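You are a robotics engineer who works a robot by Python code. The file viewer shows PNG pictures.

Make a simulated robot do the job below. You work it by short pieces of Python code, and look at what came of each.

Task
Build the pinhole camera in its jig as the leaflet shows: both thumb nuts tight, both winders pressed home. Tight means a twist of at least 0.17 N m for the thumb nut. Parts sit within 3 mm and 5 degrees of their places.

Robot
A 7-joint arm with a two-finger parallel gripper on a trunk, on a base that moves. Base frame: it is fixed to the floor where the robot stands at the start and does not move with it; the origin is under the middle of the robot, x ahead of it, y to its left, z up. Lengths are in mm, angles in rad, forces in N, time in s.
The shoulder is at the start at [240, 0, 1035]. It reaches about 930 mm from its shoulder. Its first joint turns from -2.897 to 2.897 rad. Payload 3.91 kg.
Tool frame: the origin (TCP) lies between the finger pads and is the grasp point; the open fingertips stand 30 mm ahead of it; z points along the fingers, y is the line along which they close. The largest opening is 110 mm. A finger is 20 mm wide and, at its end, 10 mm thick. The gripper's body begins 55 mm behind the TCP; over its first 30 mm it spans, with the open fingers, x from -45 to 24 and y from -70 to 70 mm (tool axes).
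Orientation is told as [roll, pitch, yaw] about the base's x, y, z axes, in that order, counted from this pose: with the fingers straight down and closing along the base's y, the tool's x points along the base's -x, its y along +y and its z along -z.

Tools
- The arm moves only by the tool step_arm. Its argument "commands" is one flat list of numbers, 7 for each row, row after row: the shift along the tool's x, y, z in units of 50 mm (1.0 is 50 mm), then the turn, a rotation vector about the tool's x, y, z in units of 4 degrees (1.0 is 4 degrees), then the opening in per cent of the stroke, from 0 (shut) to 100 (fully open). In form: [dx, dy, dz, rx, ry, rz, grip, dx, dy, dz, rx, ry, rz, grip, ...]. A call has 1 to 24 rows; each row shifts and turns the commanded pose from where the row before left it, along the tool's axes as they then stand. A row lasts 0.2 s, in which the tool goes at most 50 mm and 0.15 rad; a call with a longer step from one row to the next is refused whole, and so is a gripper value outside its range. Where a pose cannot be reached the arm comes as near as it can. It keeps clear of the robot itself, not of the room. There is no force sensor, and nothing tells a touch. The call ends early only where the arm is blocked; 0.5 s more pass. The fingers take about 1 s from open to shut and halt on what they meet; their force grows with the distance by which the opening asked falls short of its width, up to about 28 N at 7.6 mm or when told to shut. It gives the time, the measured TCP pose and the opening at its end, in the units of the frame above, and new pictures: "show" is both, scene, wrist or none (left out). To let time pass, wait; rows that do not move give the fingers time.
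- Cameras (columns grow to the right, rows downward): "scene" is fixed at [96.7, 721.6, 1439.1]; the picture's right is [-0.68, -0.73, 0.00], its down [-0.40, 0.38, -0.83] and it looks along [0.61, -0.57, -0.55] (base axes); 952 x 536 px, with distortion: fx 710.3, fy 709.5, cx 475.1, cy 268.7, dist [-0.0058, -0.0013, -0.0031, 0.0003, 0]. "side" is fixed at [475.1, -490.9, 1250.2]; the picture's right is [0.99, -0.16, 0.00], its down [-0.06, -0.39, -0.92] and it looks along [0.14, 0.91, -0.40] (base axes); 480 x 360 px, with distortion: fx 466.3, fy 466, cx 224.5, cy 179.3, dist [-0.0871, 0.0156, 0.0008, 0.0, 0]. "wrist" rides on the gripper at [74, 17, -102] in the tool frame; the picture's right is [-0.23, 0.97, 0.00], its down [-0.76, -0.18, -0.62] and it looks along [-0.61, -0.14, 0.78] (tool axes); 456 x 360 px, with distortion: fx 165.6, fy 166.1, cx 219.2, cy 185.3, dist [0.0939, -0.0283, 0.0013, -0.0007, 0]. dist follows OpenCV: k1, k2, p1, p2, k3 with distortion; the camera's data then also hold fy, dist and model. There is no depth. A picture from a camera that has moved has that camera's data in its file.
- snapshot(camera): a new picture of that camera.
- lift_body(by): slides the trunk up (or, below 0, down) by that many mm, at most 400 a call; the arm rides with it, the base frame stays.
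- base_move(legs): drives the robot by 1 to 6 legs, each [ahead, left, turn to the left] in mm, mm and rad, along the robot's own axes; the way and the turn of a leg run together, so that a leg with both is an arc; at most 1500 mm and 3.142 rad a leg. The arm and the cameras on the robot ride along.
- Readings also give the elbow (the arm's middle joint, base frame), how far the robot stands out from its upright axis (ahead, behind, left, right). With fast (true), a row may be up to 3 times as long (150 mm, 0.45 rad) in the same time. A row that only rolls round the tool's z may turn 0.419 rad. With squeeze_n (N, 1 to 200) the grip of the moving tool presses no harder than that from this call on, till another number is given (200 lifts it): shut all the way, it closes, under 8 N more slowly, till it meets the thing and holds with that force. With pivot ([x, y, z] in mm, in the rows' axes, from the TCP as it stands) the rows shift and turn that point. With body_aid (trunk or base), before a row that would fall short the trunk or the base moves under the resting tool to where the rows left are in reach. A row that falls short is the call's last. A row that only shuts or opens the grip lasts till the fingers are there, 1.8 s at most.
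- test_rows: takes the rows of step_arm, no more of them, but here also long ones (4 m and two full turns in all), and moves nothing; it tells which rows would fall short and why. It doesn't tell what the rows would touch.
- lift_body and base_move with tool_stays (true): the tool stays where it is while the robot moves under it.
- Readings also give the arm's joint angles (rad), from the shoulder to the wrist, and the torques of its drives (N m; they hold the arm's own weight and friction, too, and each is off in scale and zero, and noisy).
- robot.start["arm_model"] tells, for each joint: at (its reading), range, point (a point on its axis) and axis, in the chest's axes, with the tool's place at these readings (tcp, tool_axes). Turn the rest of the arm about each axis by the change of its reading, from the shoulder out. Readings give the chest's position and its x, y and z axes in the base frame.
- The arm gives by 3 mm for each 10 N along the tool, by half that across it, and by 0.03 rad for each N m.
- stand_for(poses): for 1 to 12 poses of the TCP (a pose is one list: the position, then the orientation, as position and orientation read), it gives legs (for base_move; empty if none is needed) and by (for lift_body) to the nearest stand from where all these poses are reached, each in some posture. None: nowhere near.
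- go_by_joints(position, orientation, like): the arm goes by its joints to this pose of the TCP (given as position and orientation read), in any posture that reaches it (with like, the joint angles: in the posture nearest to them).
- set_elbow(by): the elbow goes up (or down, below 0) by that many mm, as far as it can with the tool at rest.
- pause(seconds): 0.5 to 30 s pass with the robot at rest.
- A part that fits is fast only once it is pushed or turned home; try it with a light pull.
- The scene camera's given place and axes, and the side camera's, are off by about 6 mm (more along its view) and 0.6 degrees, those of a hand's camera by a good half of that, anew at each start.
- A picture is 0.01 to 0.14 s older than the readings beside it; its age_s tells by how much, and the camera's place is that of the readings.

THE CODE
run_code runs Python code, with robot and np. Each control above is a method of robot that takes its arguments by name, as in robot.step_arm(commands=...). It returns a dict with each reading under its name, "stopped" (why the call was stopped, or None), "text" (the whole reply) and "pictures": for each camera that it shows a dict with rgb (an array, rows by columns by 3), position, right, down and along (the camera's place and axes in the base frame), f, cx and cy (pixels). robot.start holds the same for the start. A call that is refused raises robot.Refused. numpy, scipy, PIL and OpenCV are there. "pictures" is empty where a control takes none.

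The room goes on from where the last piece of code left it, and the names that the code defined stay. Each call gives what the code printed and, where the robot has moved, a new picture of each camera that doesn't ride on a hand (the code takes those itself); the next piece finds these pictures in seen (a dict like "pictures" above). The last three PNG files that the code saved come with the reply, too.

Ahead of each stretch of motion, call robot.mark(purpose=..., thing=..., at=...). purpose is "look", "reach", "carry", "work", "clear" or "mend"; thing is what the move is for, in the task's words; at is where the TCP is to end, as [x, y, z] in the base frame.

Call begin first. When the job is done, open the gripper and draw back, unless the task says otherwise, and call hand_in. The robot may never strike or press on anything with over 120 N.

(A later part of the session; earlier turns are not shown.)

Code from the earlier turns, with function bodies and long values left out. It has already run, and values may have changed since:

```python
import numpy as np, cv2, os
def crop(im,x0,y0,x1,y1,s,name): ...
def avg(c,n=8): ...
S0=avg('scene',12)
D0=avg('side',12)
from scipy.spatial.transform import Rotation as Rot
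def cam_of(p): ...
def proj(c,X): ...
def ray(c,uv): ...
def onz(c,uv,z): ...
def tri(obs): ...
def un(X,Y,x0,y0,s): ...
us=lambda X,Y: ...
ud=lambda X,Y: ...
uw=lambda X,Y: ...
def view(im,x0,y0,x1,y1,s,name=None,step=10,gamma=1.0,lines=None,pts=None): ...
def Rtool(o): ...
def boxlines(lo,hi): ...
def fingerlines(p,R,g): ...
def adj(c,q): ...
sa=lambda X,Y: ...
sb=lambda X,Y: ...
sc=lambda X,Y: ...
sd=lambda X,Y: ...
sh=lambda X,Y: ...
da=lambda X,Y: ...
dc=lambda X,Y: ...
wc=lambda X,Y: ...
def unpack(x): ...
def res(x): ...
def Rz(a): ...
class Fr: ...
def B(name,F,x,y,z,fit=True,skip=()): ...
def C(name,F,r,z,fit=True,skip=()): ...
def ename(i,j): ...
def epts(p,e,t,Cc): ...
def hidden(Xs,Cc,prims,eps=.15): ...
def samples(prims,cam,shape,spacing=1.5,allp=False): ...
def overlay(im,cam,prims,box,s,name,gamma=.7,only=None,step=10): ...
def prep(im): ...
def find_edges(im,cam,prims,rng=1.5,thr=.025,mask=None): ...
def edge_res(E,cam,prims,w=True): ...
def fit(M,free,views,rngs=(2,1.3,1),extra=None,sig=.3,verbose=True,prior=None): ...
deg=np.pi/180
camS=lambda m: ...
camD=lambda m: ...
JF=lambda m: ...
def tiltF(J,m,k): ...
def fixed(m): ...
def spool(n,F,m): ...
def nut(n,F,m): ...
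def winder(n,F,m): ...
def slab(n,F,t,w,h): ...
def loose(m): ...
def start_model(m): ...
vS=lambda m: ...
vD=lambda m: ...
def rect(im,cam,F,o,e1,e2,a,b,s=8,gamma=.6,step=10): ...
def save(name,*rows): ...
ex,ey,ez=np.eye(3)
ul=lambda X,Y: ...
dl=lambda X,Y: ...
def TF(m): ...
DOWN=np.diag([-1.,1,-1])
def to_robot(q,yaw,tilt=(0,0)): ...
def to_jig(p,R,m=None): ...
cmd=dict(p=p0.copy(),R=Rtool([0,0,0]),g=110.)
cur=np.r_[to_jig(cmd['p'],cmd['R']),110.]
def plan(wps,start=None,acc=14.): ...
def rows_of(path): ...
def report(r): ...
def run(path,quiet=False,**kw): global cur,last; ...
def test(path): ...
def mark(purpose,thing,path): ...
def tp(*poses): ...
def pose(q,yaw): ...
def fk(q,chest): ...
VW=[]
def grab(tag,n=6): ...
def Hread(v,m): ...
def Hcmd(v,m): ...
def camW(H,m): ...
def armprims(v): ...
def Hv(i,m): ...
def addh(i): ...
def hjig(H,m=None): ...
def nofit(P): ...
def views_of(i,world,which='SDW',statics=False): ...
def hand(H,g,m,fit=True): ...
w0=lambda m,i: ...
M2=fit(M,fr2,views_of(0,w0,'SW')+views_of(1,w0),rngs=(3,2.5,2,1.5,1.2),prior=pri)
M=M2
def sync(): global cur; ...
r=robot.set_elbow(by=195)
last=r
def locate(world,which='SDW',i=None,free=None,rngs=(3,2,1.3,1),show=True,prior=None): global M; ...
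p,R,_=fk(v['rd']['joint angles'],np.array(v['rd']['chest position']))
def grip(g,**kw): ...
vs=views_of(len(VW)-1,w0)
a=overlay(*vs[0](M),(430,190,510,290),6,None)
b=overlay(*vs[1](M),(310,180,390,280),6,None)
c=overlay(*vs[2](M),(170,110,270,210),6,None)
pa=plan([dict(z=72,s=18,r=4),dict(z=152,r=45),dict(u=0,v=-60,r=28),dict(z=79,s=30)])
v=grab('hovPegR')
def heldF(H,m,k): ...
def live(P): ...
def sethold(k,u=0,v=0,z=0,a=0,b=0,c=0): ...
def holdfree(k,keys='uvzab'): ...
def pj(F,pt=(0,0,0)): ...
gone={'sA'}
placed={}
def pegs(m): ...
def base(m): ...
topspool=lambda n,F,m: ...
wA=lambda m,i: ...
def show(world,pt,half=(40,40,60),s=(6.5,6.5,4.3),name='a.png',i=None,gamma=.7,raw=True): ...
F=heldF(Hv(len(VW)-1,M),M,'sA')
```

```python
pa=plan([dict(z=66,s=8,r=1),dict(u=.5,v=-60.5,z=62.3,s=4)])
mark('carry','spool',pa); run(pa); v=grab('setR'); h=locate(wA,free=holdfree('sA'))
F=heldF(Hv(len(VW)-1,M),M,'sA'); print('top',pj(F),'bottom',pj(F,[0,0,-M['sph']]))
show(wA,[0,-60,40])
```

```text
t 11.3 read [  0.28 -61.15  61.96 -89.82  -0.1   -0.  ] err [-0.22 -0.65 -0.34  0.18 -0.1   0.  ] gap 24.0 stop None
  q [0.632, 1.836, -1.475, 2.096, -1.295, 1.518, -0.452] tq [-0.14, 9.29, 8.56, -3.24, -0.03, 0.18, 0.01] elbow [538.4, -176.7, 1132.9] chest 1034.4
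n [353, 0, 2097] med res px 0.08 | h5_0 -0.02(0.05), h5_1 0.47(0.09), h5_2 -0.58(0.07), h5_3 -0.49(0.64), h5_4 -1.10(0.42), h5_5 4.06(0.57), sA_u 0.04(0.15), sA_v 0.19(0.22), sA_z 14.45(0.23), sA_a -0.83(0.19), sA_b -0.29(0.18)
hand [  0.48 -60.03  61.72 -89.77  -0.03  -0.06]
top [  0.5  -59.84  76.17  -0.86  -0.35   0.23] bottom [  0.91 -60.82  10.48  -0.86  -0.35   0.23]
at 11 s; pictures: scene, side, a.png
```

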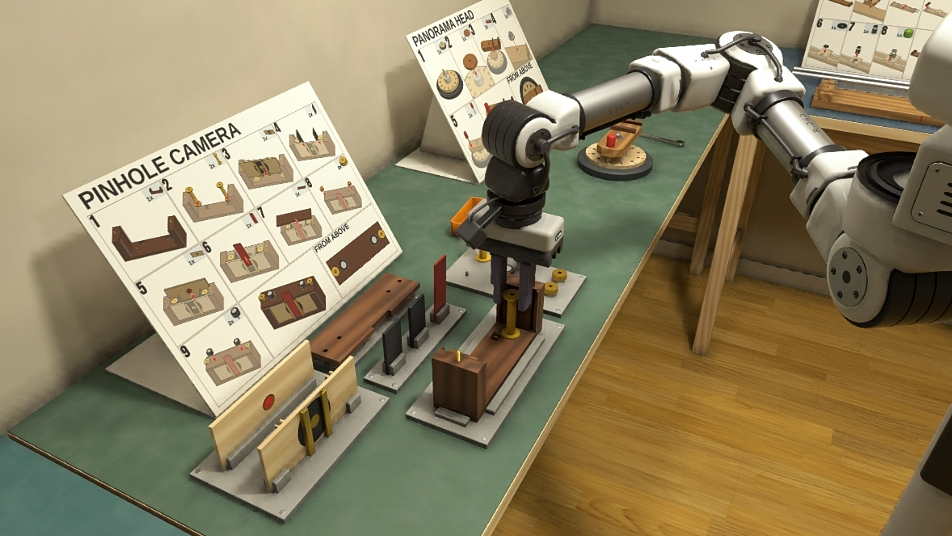

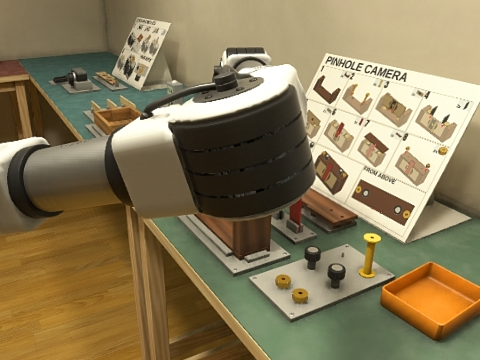

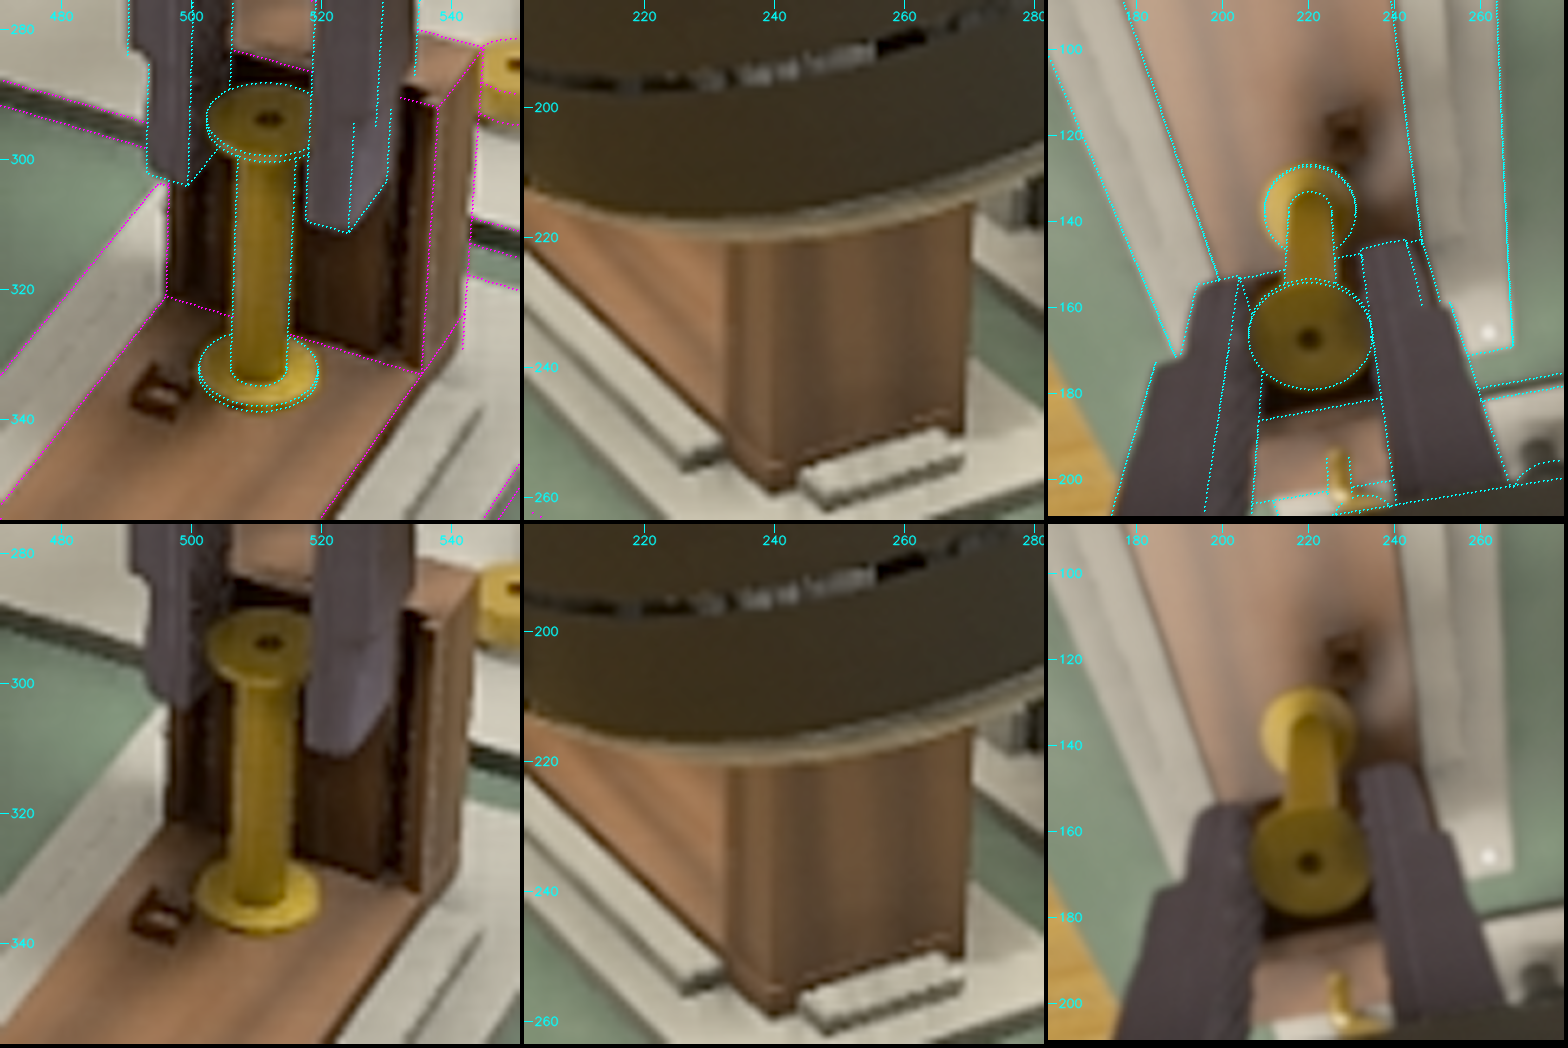

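```python
pa=plan([dict(z=115,r=25),dict(u=125.3,v=-228.0,z=105,r=25),dict(z=53.3,s=25)])
robot.mark(purpose='clear',thing='spool',at=[float(x) for x in to_robot([0,-60,115],-90)[0].round(1)])
grip(44,quiet=True)
pa=plan([dict(z=115,r=25),dict(u=125.3,v=-228.0,z=105,r=25),dict(z=53.3,s=25)])
mark('reach','spool',pa); run(pa)
M.update(pRu=0,pRv=-60,pLu=0,pLv=60)
placed['sR']=lambda m:live(spool('sR',JF(m).sub([m['pRu'],m['pRv'],10.2]),m))
wb=lambda m,i:base(m)
v=grab('atB'); h=locate(wb,free=dict(pRu=1,pRv=1))
show(wb,[125,-228,40],raw=False)
```

```text
t 14.6 read [ 126.67 -228.89   53.55  -89.82   -0.05   -0.  ] err [ 1.37 -0.89  0.25  0.18 -0.05  0.  ] gap 44.3 stop None
  q [0.689, 1.747, -1.543, 1.59, -1.395, 1.595, -1.018] tq [-0.96, 12.17, 9.28, -1.22, -0.1, 0.1, 0.07] elbow [537.7, -194.2, 1097.5] chest 1034.3
n [358, 116, 1308] med res px 0.13 | h6_0 0.44(0.04), h6_1 0.55(0.05), h6_2 -0.86(0.11), h6_3 1.35(0.90), h6_4 1.02(0.66), h6_5 3.70(0.60), pRu 0.68(0.12), pRv -60.79(0.20)
hand [ 125.74 -227.45   52.44  -89.79    0.08    0.06]
at 15 s; pictures: scene, side, a.png
```

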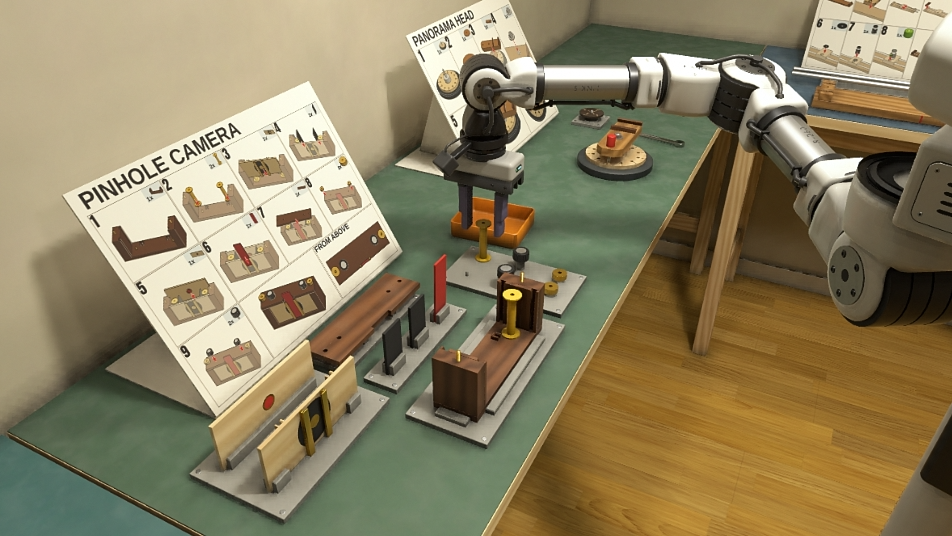

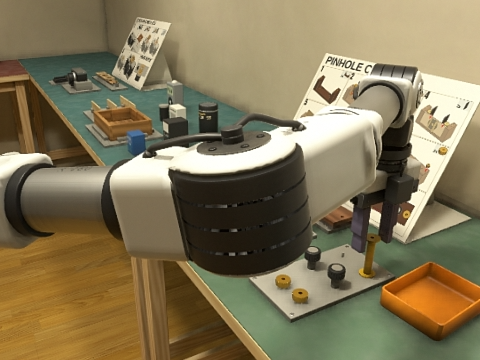

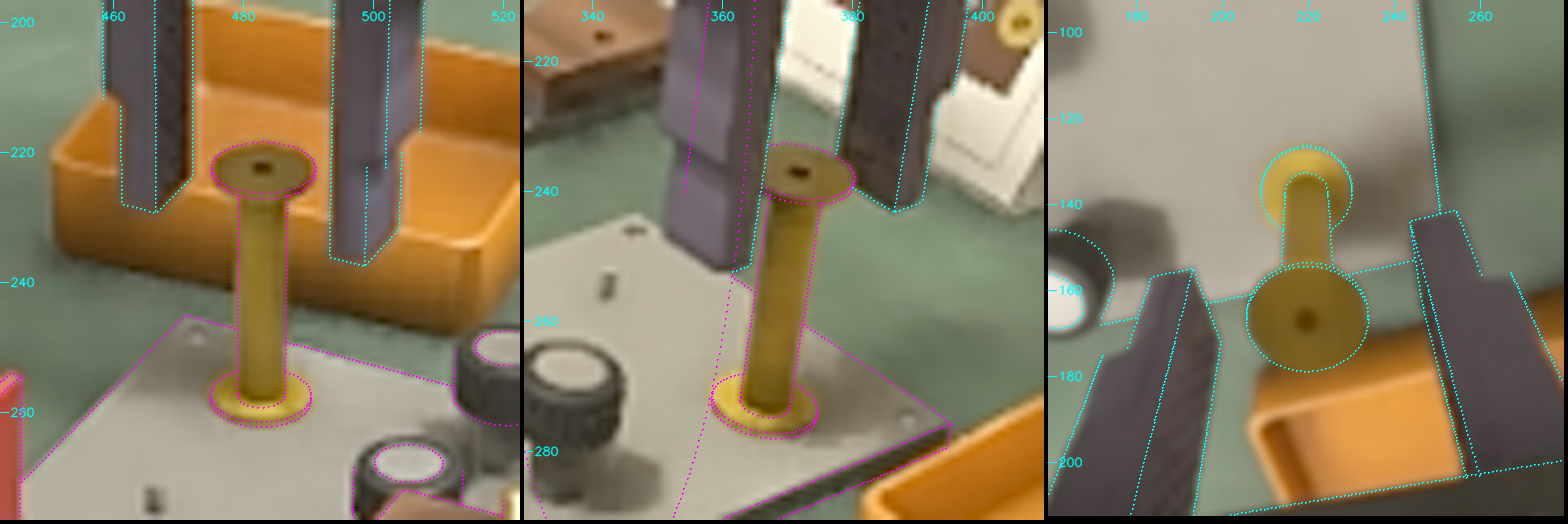

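```python
grip(0,quiet=True); print(last['finger_gap'])
pa=plan([dict(z=72,s=18,r=4),dict(z=142,r=45),dict(u=0,v=60,r=28),dict(z=80,s=30)])
print(len(pa)); mark('carry','spool',pa); run(pa)
gone.add('sB'); sethold('sB',0,-.4,13.6)
wB=lambda m,i:base(m)+live(topspool('sB',heldF(Hv(i,m),m,'sB'),m))
v=grab('hovPegL'); h=locate(wB,free={**holdfree('sB'),'pRu':1,'pRv':1})
F=heldF(Hv(len(VW)-1,M),M,'sB'); print('top',pj(F),'bottom',pj(F,[0,0,-M['sph']]))
show(wB,[0,60,50])
```

```text
24.2
16
t 19.7 read [  0.15  60.58  80.19 -89.76   0.01  -0.06] err [ 0.15  0.58  0.19  0.24  0.01 -0.06] gap 24.2 stop None
  q [0.305, 1.857, -1.47, 1.99, -1.269, 1.546, -0.229] tq [0.24, 9.62, 9.19, -2.98, -0.15, -0.02, 0.08] elbow [578.3, -71.0, 1143.3] chest 1034.2
n [401, 8, 1874] med res px 0.12 | h7_0 -0.79(0.04), h7_1 1.07(0.06), h7_2 -0.57(0.10), h7_3 2.10(0.62), h7_4 -0.62(0.44), h7_5 3.08(0.33), sB_u 0.01(0.12), sB_v 0.01(0.19), sB_z 13.22(0.26), sB_a -0.94(0.40), sB_b 0.94(0.30), pRu 0.64(0.12), pRv -60.99(0.20)
hand [ -0.79  61.07  79.43 -89.82   0.12  -0.04]
top [-0.78 61.05 92.66 -0.83  0.9   0.18] bottom [-1.82 60.11 26.98 -0.83  0.9   0.18]
at 20 s; pictures: scene, side, a.png
```

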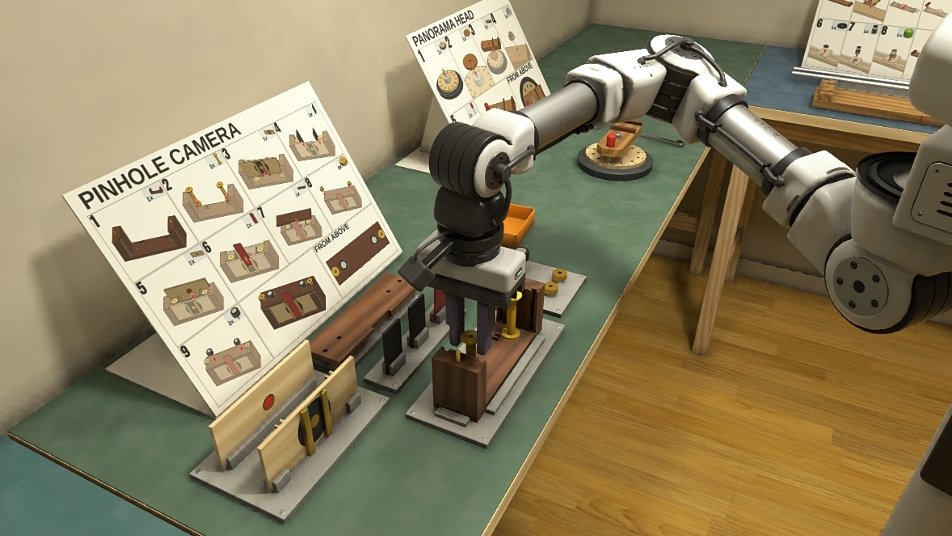

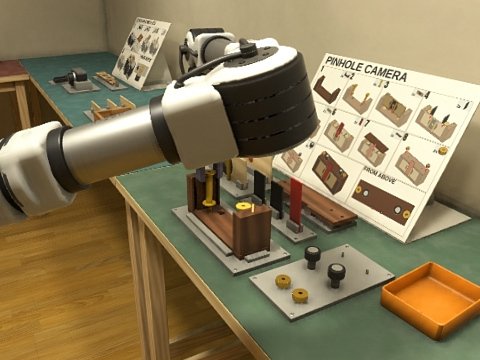

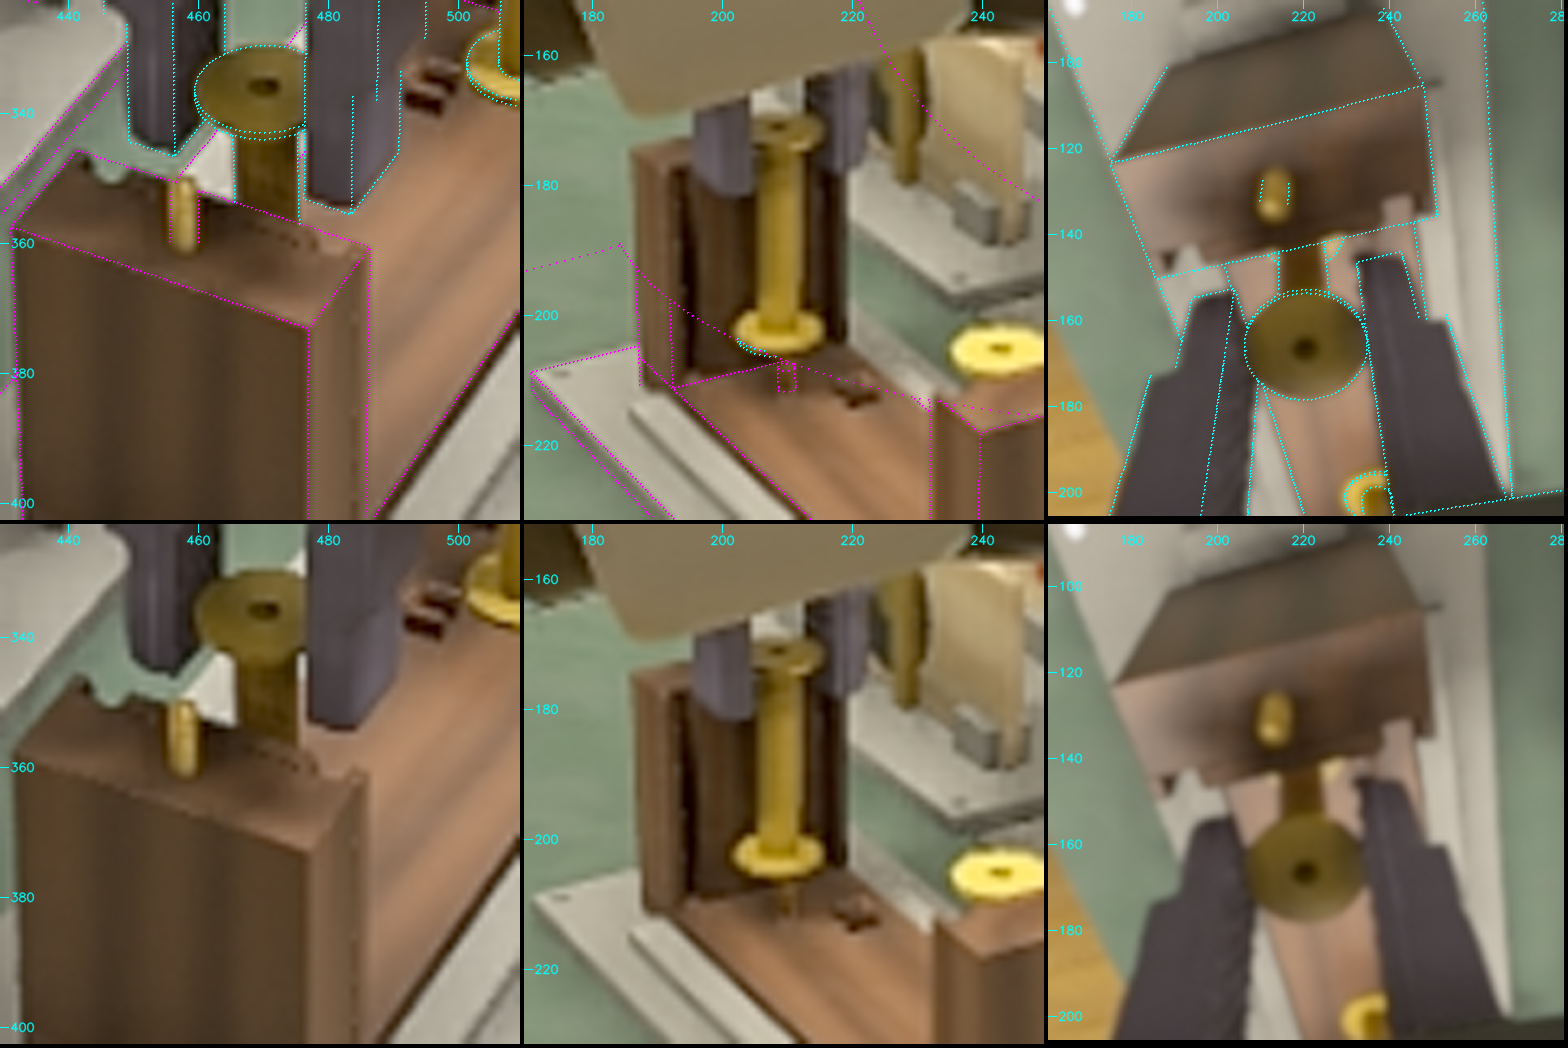

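```python
def armprims(v):
    if v.get('noarm'): return []
    _,_,P=fk(v['rd']['joint angles'],np.array(v['rd']['chest position'])); out=[]
    def cap(a,b,r,e0,e1):
        d=b-a;L=np.linalg.norm(d);z=d/L;x=np.cross(z,[.1,.2,1]);x/=np.linalg.norm(x)
        out.append({**C('arm',Fr(np.stack([x,np.cross(z,x),z],1),a),r,(-e0,L+e1),False),'skip':('top','bot','s1','s2')})
    cap(P[1],P[3],50,50,30);cap(P[3],P[5],50,30,50)
    n=np.cross(P[3]-P[1],P[5]-P[3]); n/=np.linalg.norm(n); cap(P[3]-n,P[3]+n,62,48,48)
    return out
h=locate(wB,free={**holdfree('sB'),'pRu':1,'pRv':1})
F=heldF(Hv(len(VW)-1,M),M,'sB'); print('top',pj(F),'bottom',pj(F,[0,0,-M['sph']]))
show(wB,[0,60,50],raw=False)
```

```text
n [400, 136, 1875] med res px 0.12 | h7_0 -0.79(0.04), h7_1 1.07(0.05), h7_2 -0.57(0.10), h7_3 2.21(0.62), h7_4 -0.66(0.43), h7_5 3.11(0.33), sB_u 0.05(0.11), sB_v 0.06(0.15), sB_z 13.35(0.19), sB_a -0.81(0.37), sB_b 1.00(0.27), pRu 0.50(0.11), pRv -60.79(0.18)
hand [ -0.79  61.07  79.43 -89.82   0.13  -0.04]
top [-0.75 61.1  92.79 -0.69  0.96  0.18] bottom [-1.84 60.31 27.11 -0.69  0.96  0.18]
at 20 s; pictures: a.png
```

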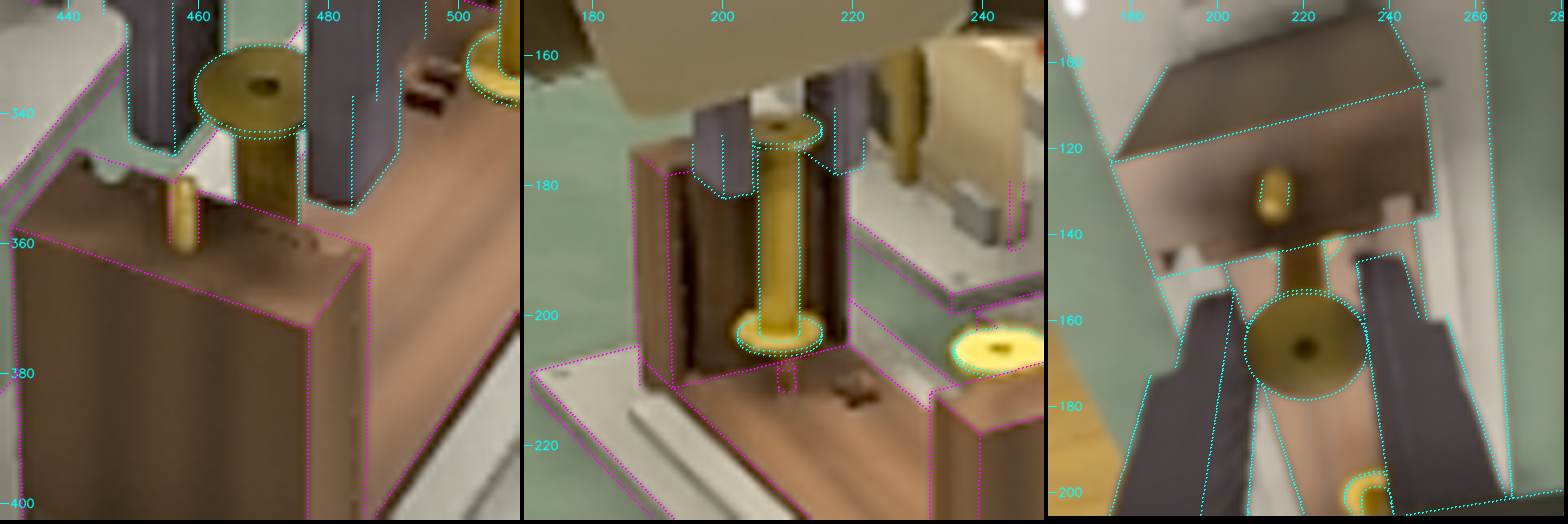

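```python
pa=plan([dict(u=1.4,v=59.4,z=75,s=8,r=2),dict(z=66,s=8,r=1),dict(u=1.0,v=59.2,z=62.8,s=4)])
mark('carry','spool',pa); run(pa); v=grab('setL'); h=locate(wB,free=holdfree('sB'))
F=heldF(Hv(len(VW)-1,M),M,'sB'); print('top',pj(F),'bottom',pj(F,[0,0,-M['sph']]))
show(wB,[0,60,40])
```

```text
t 20.6 read [  1.57  58.58  62.69 -89.76   0.01  -0.06] err [ 0.57 -0.62 -0.11  0.24  0.01 -0.06] gap 24.2 stop None
  q [0.304, 1.838, -1.501, 1.998, -1.3, 1.524, -0.225] tq [-0.85, 10.83, 9.2, -2.73, -0.01, 0.21, 0.12] elbow [578.3, -69.0, 1129.8] chest 1034.2
n [338, 146, 1833] med res px 0.12 | h8_0 -0.42(0.04), h8_1 1.19(0.04), h8_2 -0.21(0.09), h8_3 2.37(0.64), h8_4 -1.26(0.46), h8_5 2.78(0.35), sB_u 0.07(0.12), sB_v 0.25(0.15), sB_z 13.75(0.20), sB_a 0.87(0.48), sB_b 0.38(0.30)
hand [  0.58  60.39  62.59 -89.84   0.14  -0.07]
top [ 0.63 60.61 76.34  1.01  0.31  0.16] bottom [ 0.27 61.76 10.65  1.01  0.31  0.16]
at 21 s; pictures: scene, side, a.png
```

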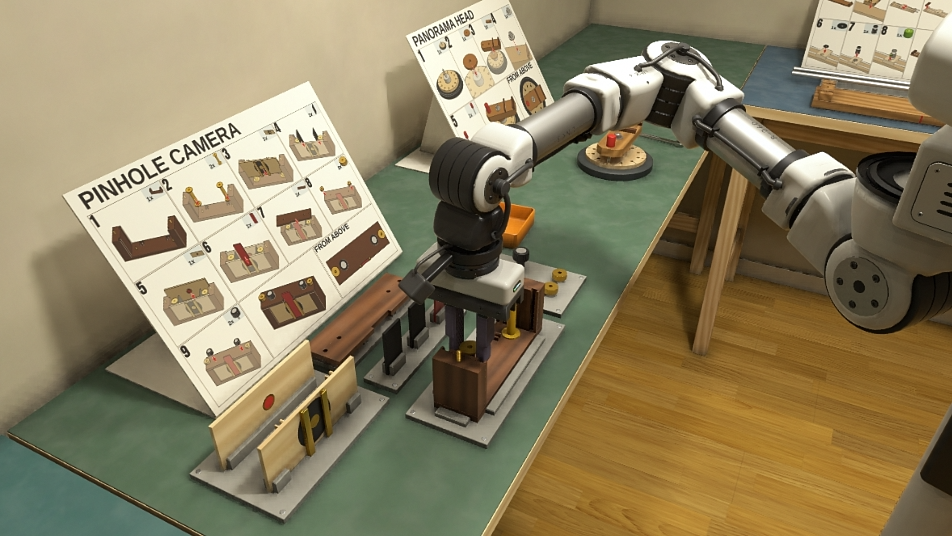

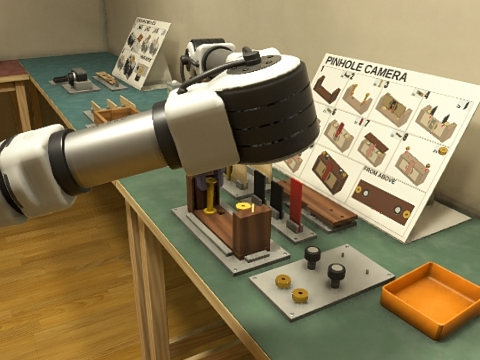

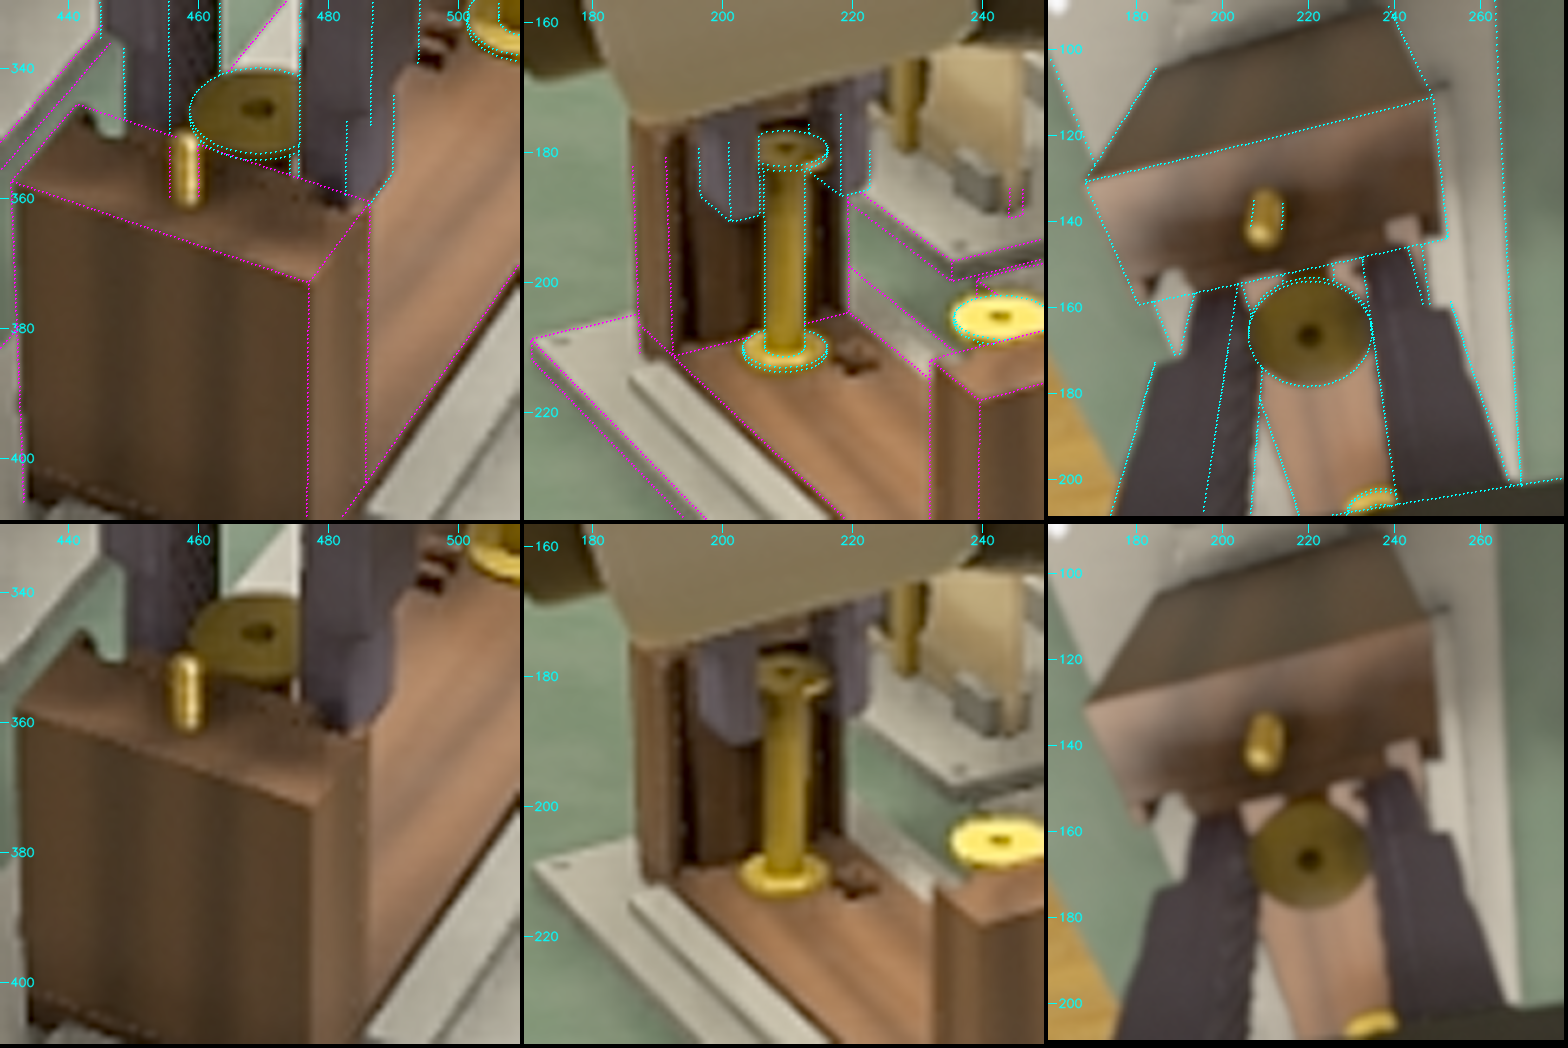

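```python
robot.mark(purpose='clear',thing='spool',at=[float(x) for x in to_robot([0,60,110],-90)[0].round(1)])
grip(36,quiet=True)
pa=plan([dict(z=115,r=25),dict(u=120.6,v=208.6,z=108,yaw=-90.2,g=32,r=25),dict(z=76,s=25)])
mark('reach','front panel',pa); run(pa)
placed['sL']=lambda m:live(spool('sL',JF(m).sub([m['pLu'],m['pLv'],10.2]),m))
v=grab('hovFront'); h=locate(wb,free=dict(pLu=1,pLv=1))
J=JF(M)
def rw(i,o,e1,e2,a,b,s=10,gamma=.6,step=10): return rect(VW[i]['W'],camW(Hv(i,M),M),JF(M),o,e1,e2,a,b,s,gamma,step)
save('b.png',[rw(7,[0,0,78.3],ex,ey,(-38,38),(65,108),step=5),rw(8,[0,0,78.3],ex,ey,(-38,38),(65,108),step=5)],[rw(2,[0,0,78.3],ex,ey,(-38,38),(-108,-65),step=5),rw(4,[0,0,78.3],ex,ey,(-38,38),(-108,-65),step=5)],[rw(2,[0,0,14],ex,ey,(-38,38),(-70,-27),step=5),rw(4,[0,0,14],ex,ey,(-38,38),(-70,-27),step=5)])
view(v['W'],100,0,340,240,6,'c.png',step=20,gamma=.8)
show(wb,[120,210,65],raw=False)
```

```text
t 24.2 read [119.91 208.85  74.94 -90.34  -0.04  -0.  ] err [-0.69  0.25 -1.06 -0.14 -0.04  0.  ] gap 32.1 stop None
  q [-0.236, 1.81, -1.62, 1.271, -1.328, 1.595, -0.41] tq [-0.29, 14.27, 9.09, -2.19, -0.07, 0.06, 0.1] elbow [572.3, 117.4, 1120.8] chest 1034.2
n [460, 160, 1319] med res px 0.12 | h9_0 -0.85(0.04), h9_1 1.06(0.05), h9_2 -1.78(0.09), h9_3 1.42(0.62), h9_4 1.55(0.67), h9_5 -0.97(0.50), pLu -0.71(0.13), pLv 60.09(0.18)
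hand [119.75 209.66  74.22 -90.26   0.08   0.09]
at 24 s; pictures: scene, side, b.png, c.png, a.png
```

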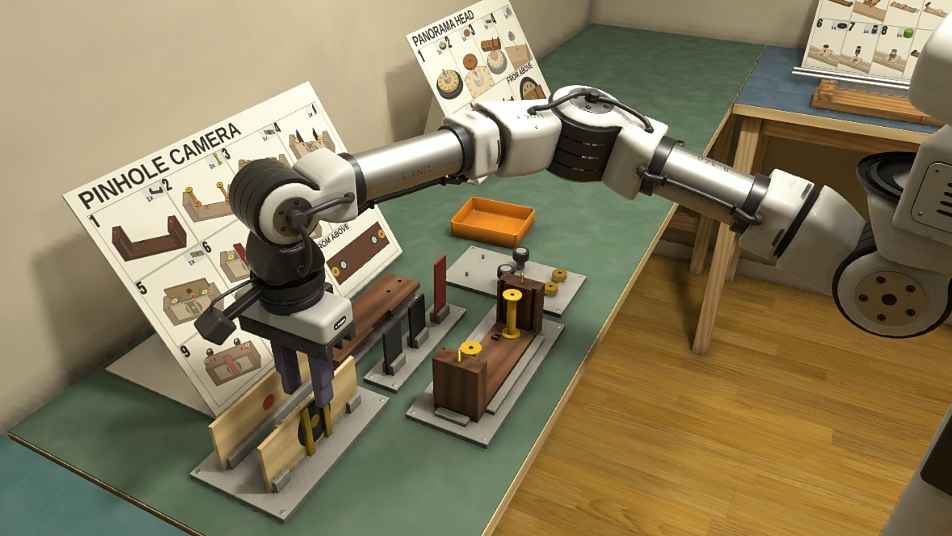

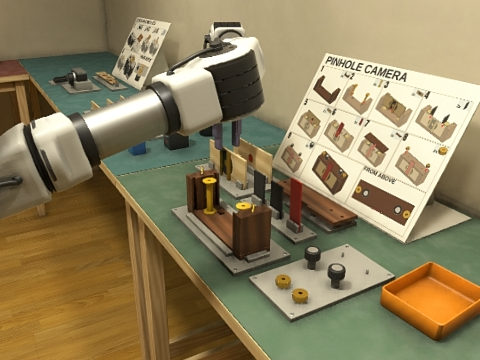

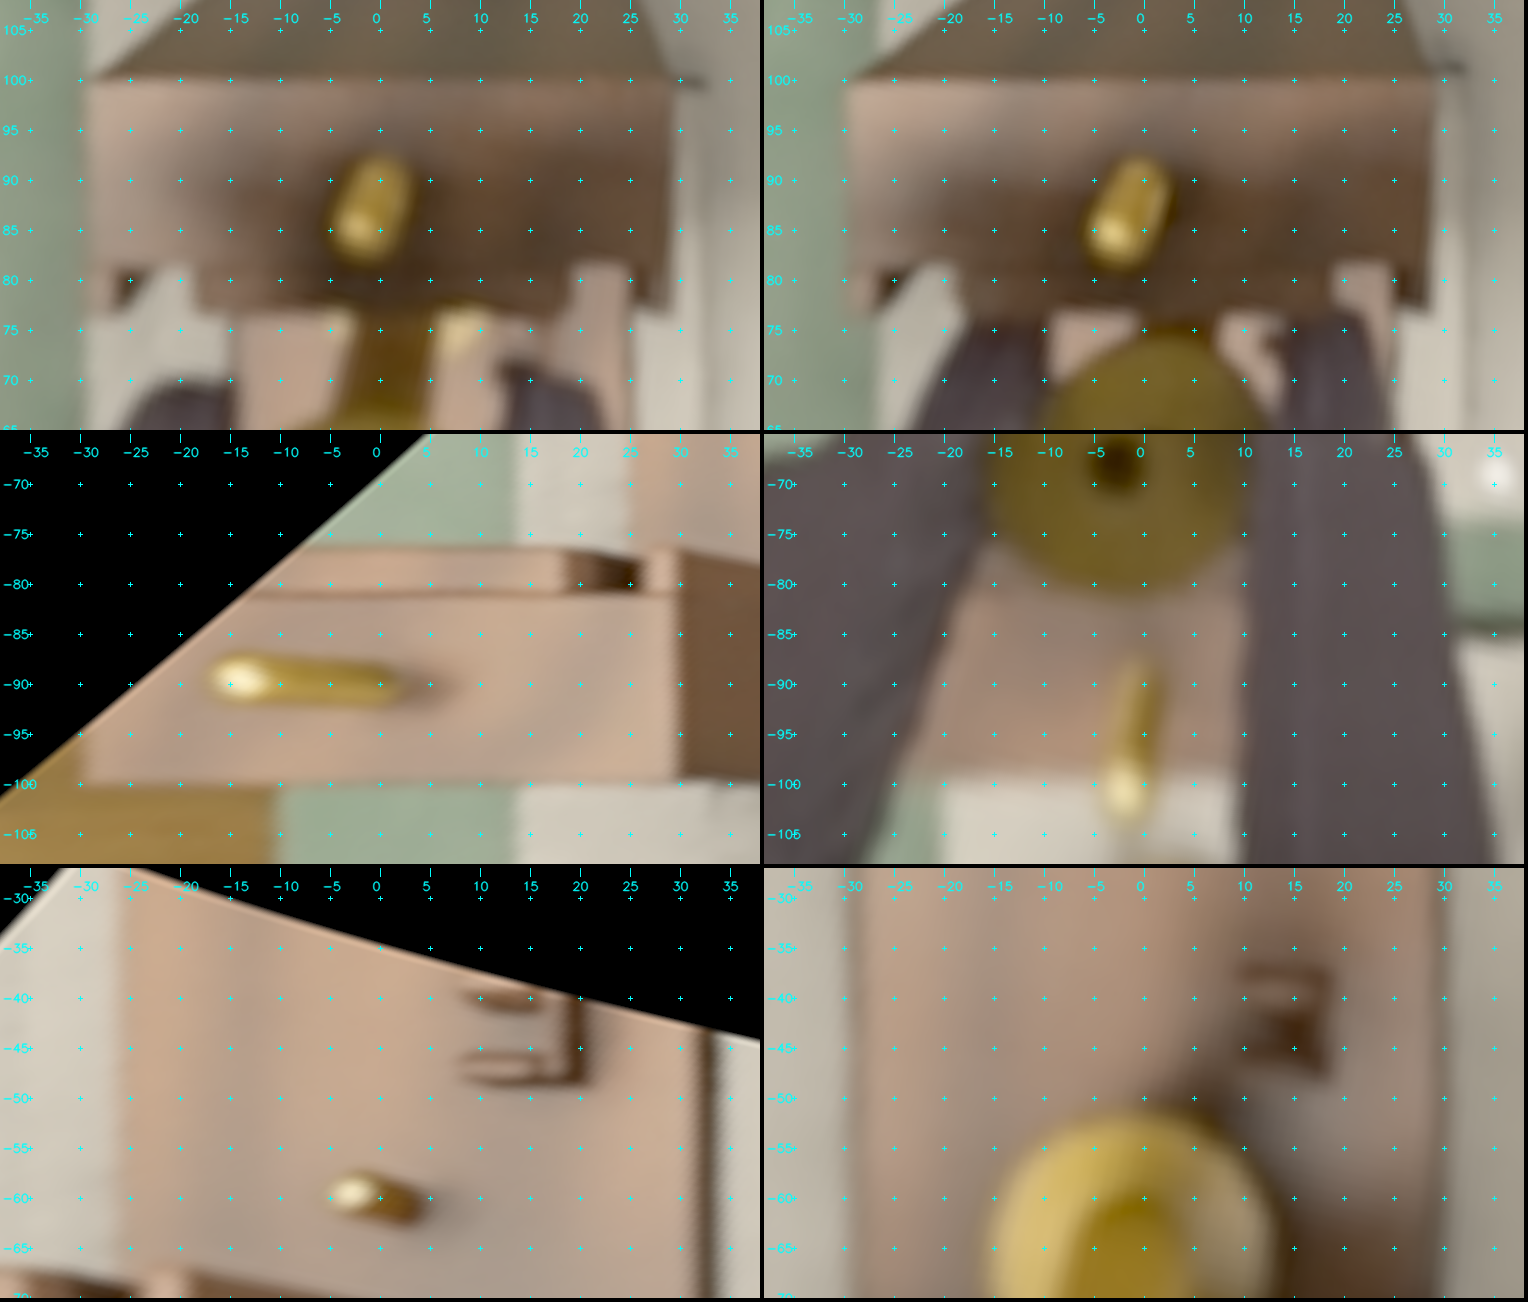

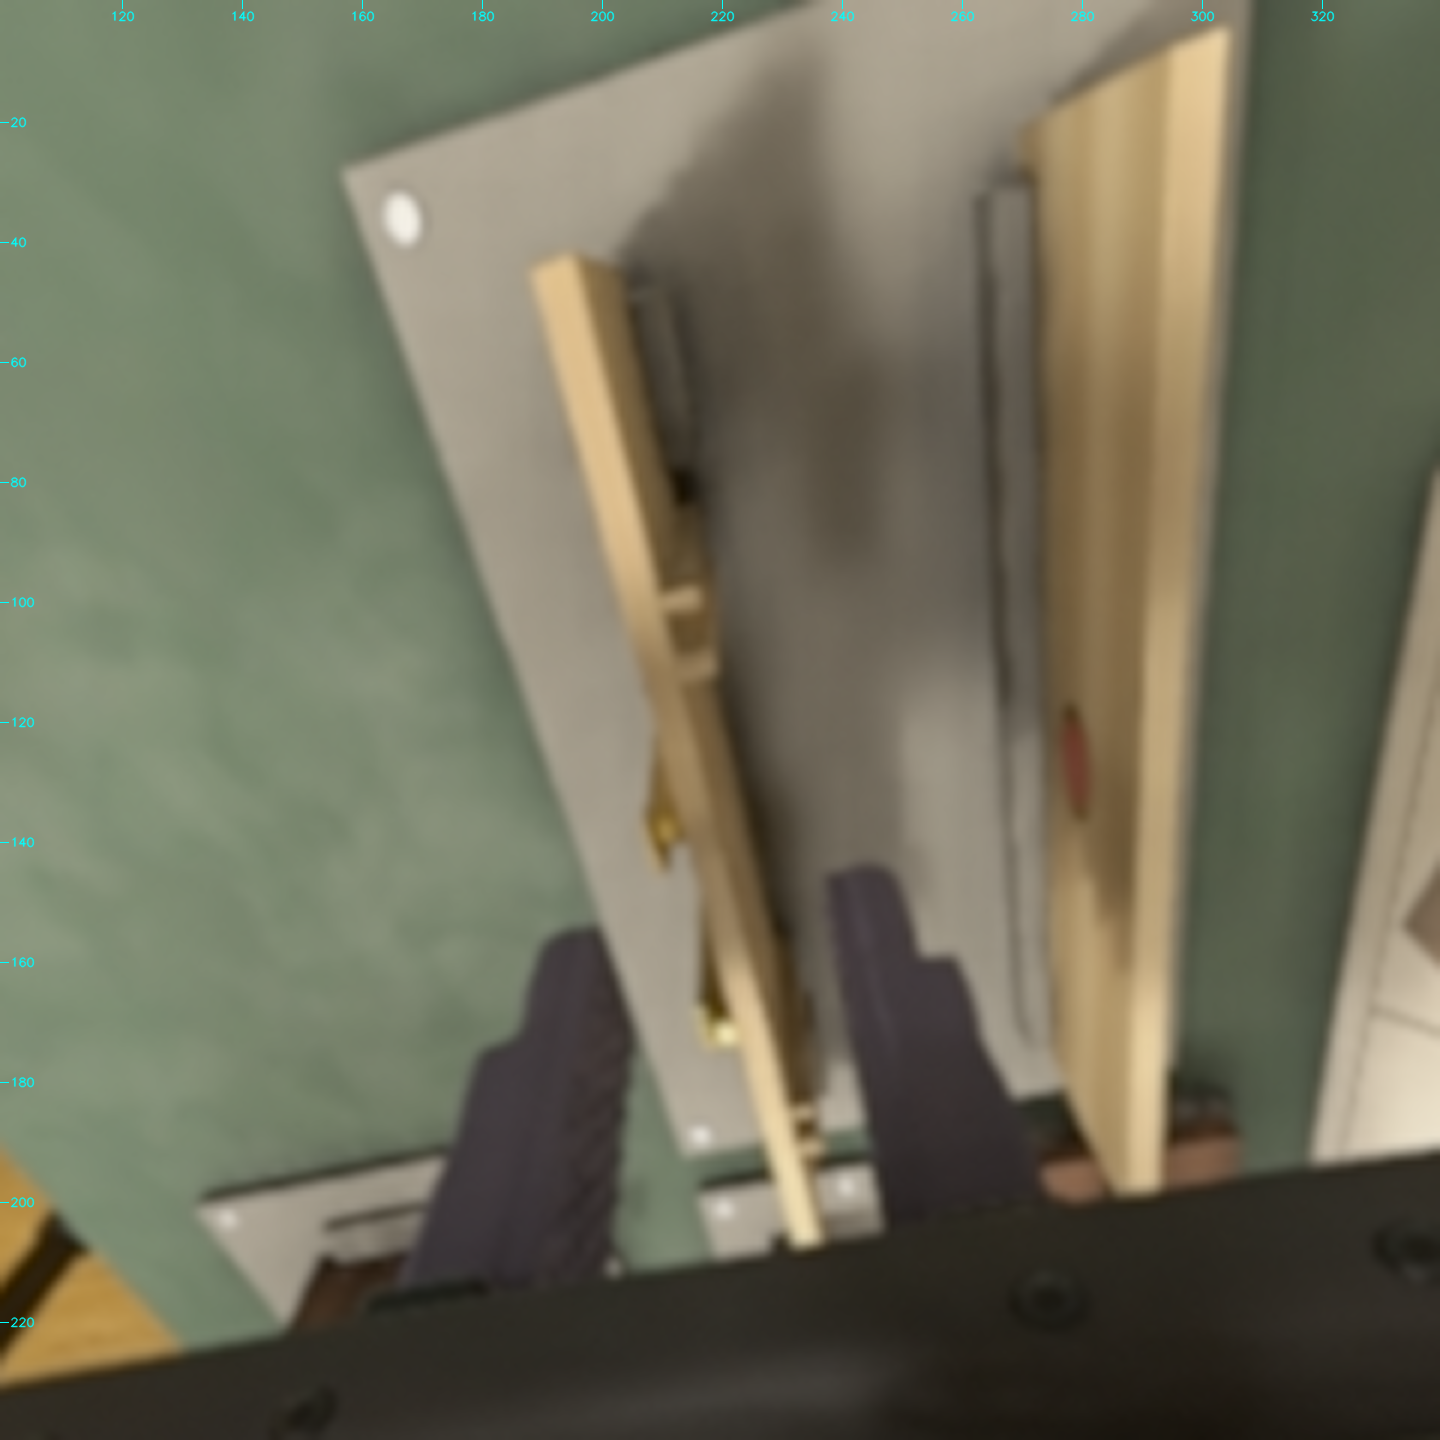

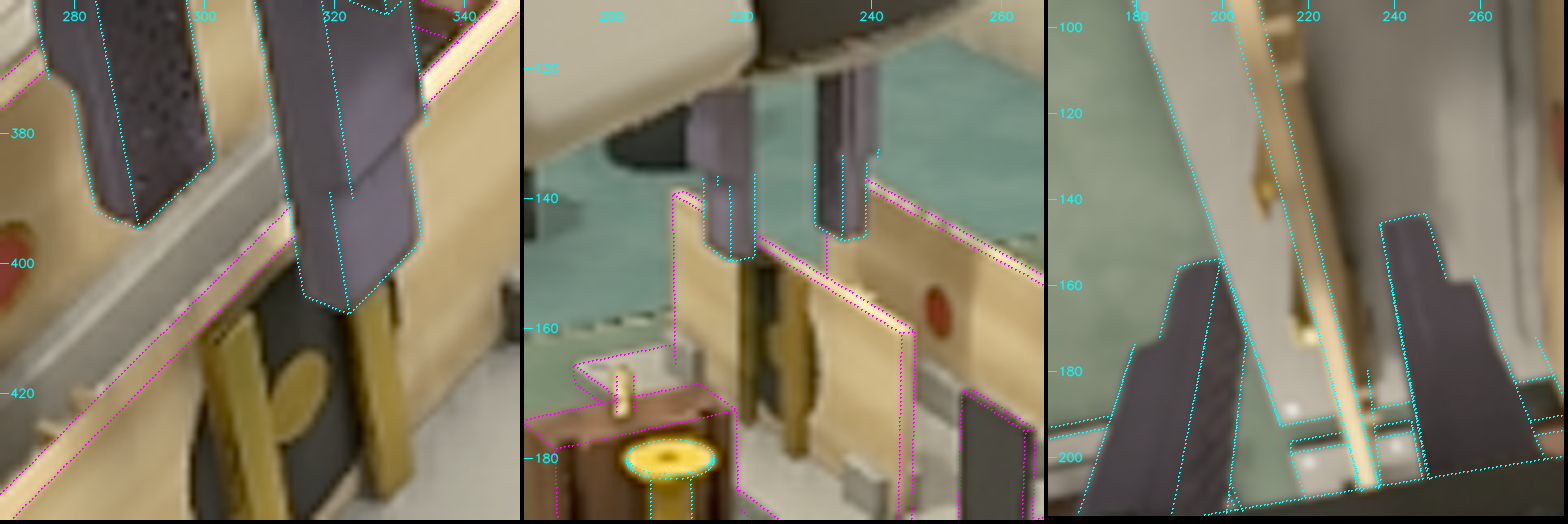

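```python
M.update(ru=7.7,rv0=12.4,rv1=20.6,rz=66,rbu=7.5,rbv=43,rb0=2.6,rb1=5.4,rbz=67,lipt=1.6)
def front(n,F,m):
    P=slab(n,F,m['pth'],m['pl'],m['ph'])
    for s_ in (1,-1):
        P.append(B(n+'lip',F,(-m['ru'],-m['ru']+m['lipt']),(s_*m['rv0'],s_*m['rv1']),(0,m['rz']),skip=('+.-','++.','+-.','+.+','.++','.-+','.+-','.--')))
        P.append(B(n+'rail',F,(-m['ru']+m['lipt'],-m['pth']),(s_*15.5,s_*m['rv1']),(0,m['rz']),skip=('+.-','-.-','-+.','--.','-.+','+.+','.+-','.--','+-.' if s_>0 else '++.')))
        for t_ in (1,-1): P.append(B(n+'rib',F,(m['pth'],m['rbu']),(s_*m['rbv']+t_*m['rb0'],s_*m['rbv']+t_*m['rb1']),(0,m['rbz']),skip=('+.-','-.-','-+.','--.','-.+','.+-','.--')))
    return P
_loose=loose
def loose(m):
    D=_loose(m); D['ft']=front('ft',tiltF(JF(m),m,'ft'),m); return D
i9=len(VW)-1
vv=[vS,vD]+views_of(i9,lambda m,i:[{**p,'live':True} for p in base(m)])
M=fit(M,{**{k:1 for k in 'ru rv0 rv1 rz rbu rbv rb0 rb1 rbz pl ph pth ftu ftv ftth ftx bku bkv bkth bkx'.split()},**addh(i9)},vv,rngs=(1.5,1,.8))
a=overlay(*vS(M),(255,350,365,470),7,None,only=['ft']); b=overlay(*vD(M),(205,130,255,195),12,None,only=['ft']); save('a.png',[a,b])
overlay(*vv[-1](M),(170,30,270,215),8,'b.png',only=['ft']); print(hjig(Hv(i9,M)).round(2))
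save('c.png',[rw(i9,[0,0,67],-ey,ex,(-300,-120),(105,135),8,.8,5)],[rect(S0['f32'],camS(M),JF(M),[0,0,67],-ey,ex,(-300,-120),(105,135),8,1,5)],[rect(S0['f32'],camS(M),JF(M),[M['ftu']-M['ru'],0,0],-ey,ez,(-245,-175),(-8,78),8,.8,5),rect(D0['f32'],camD(M),JF(M),[M['ftu']-M['ru'],0,0],-ey,ez,(-245,-175),(-8,78),8,.8,5)])
```

```text
n [3190, 1874, 3157, 1807, 1349] med res px 0.08 | ru 7.86(0.08), rv0 11.96(0.09), rv1 20.49(0.08), rz 66.53(0.34), rbu 7.37(0.14), rbv 43.10(0.16), rb0 3.22(0.21), rb1 5.38(0.16), rbz 67.64(0.35), pl 80.66(0.06), ph 67.66(0.09), pth 2.55(0.03), ftu 120.25(0.11), ftv 209.82(0.06), ftth 0.07(0.04), ftx -0.05(0.10), bku 185.03(0.19), bkv 210.00(0.08), bkth 0.04(0.05), bkx 0.10(0.18), h9_0 -0.95(0.06), h9_1 1.12(0.06), h9_2 -1.67(0.09), h9_3 0.98(0.63), h9_4 0.66(0.69), h9_5 -0.51(0.59)
[119.65 209.72  74.33 -90.23   0.06   0.04]
at 24 s; pictures: a.png, b.png, c.png
```

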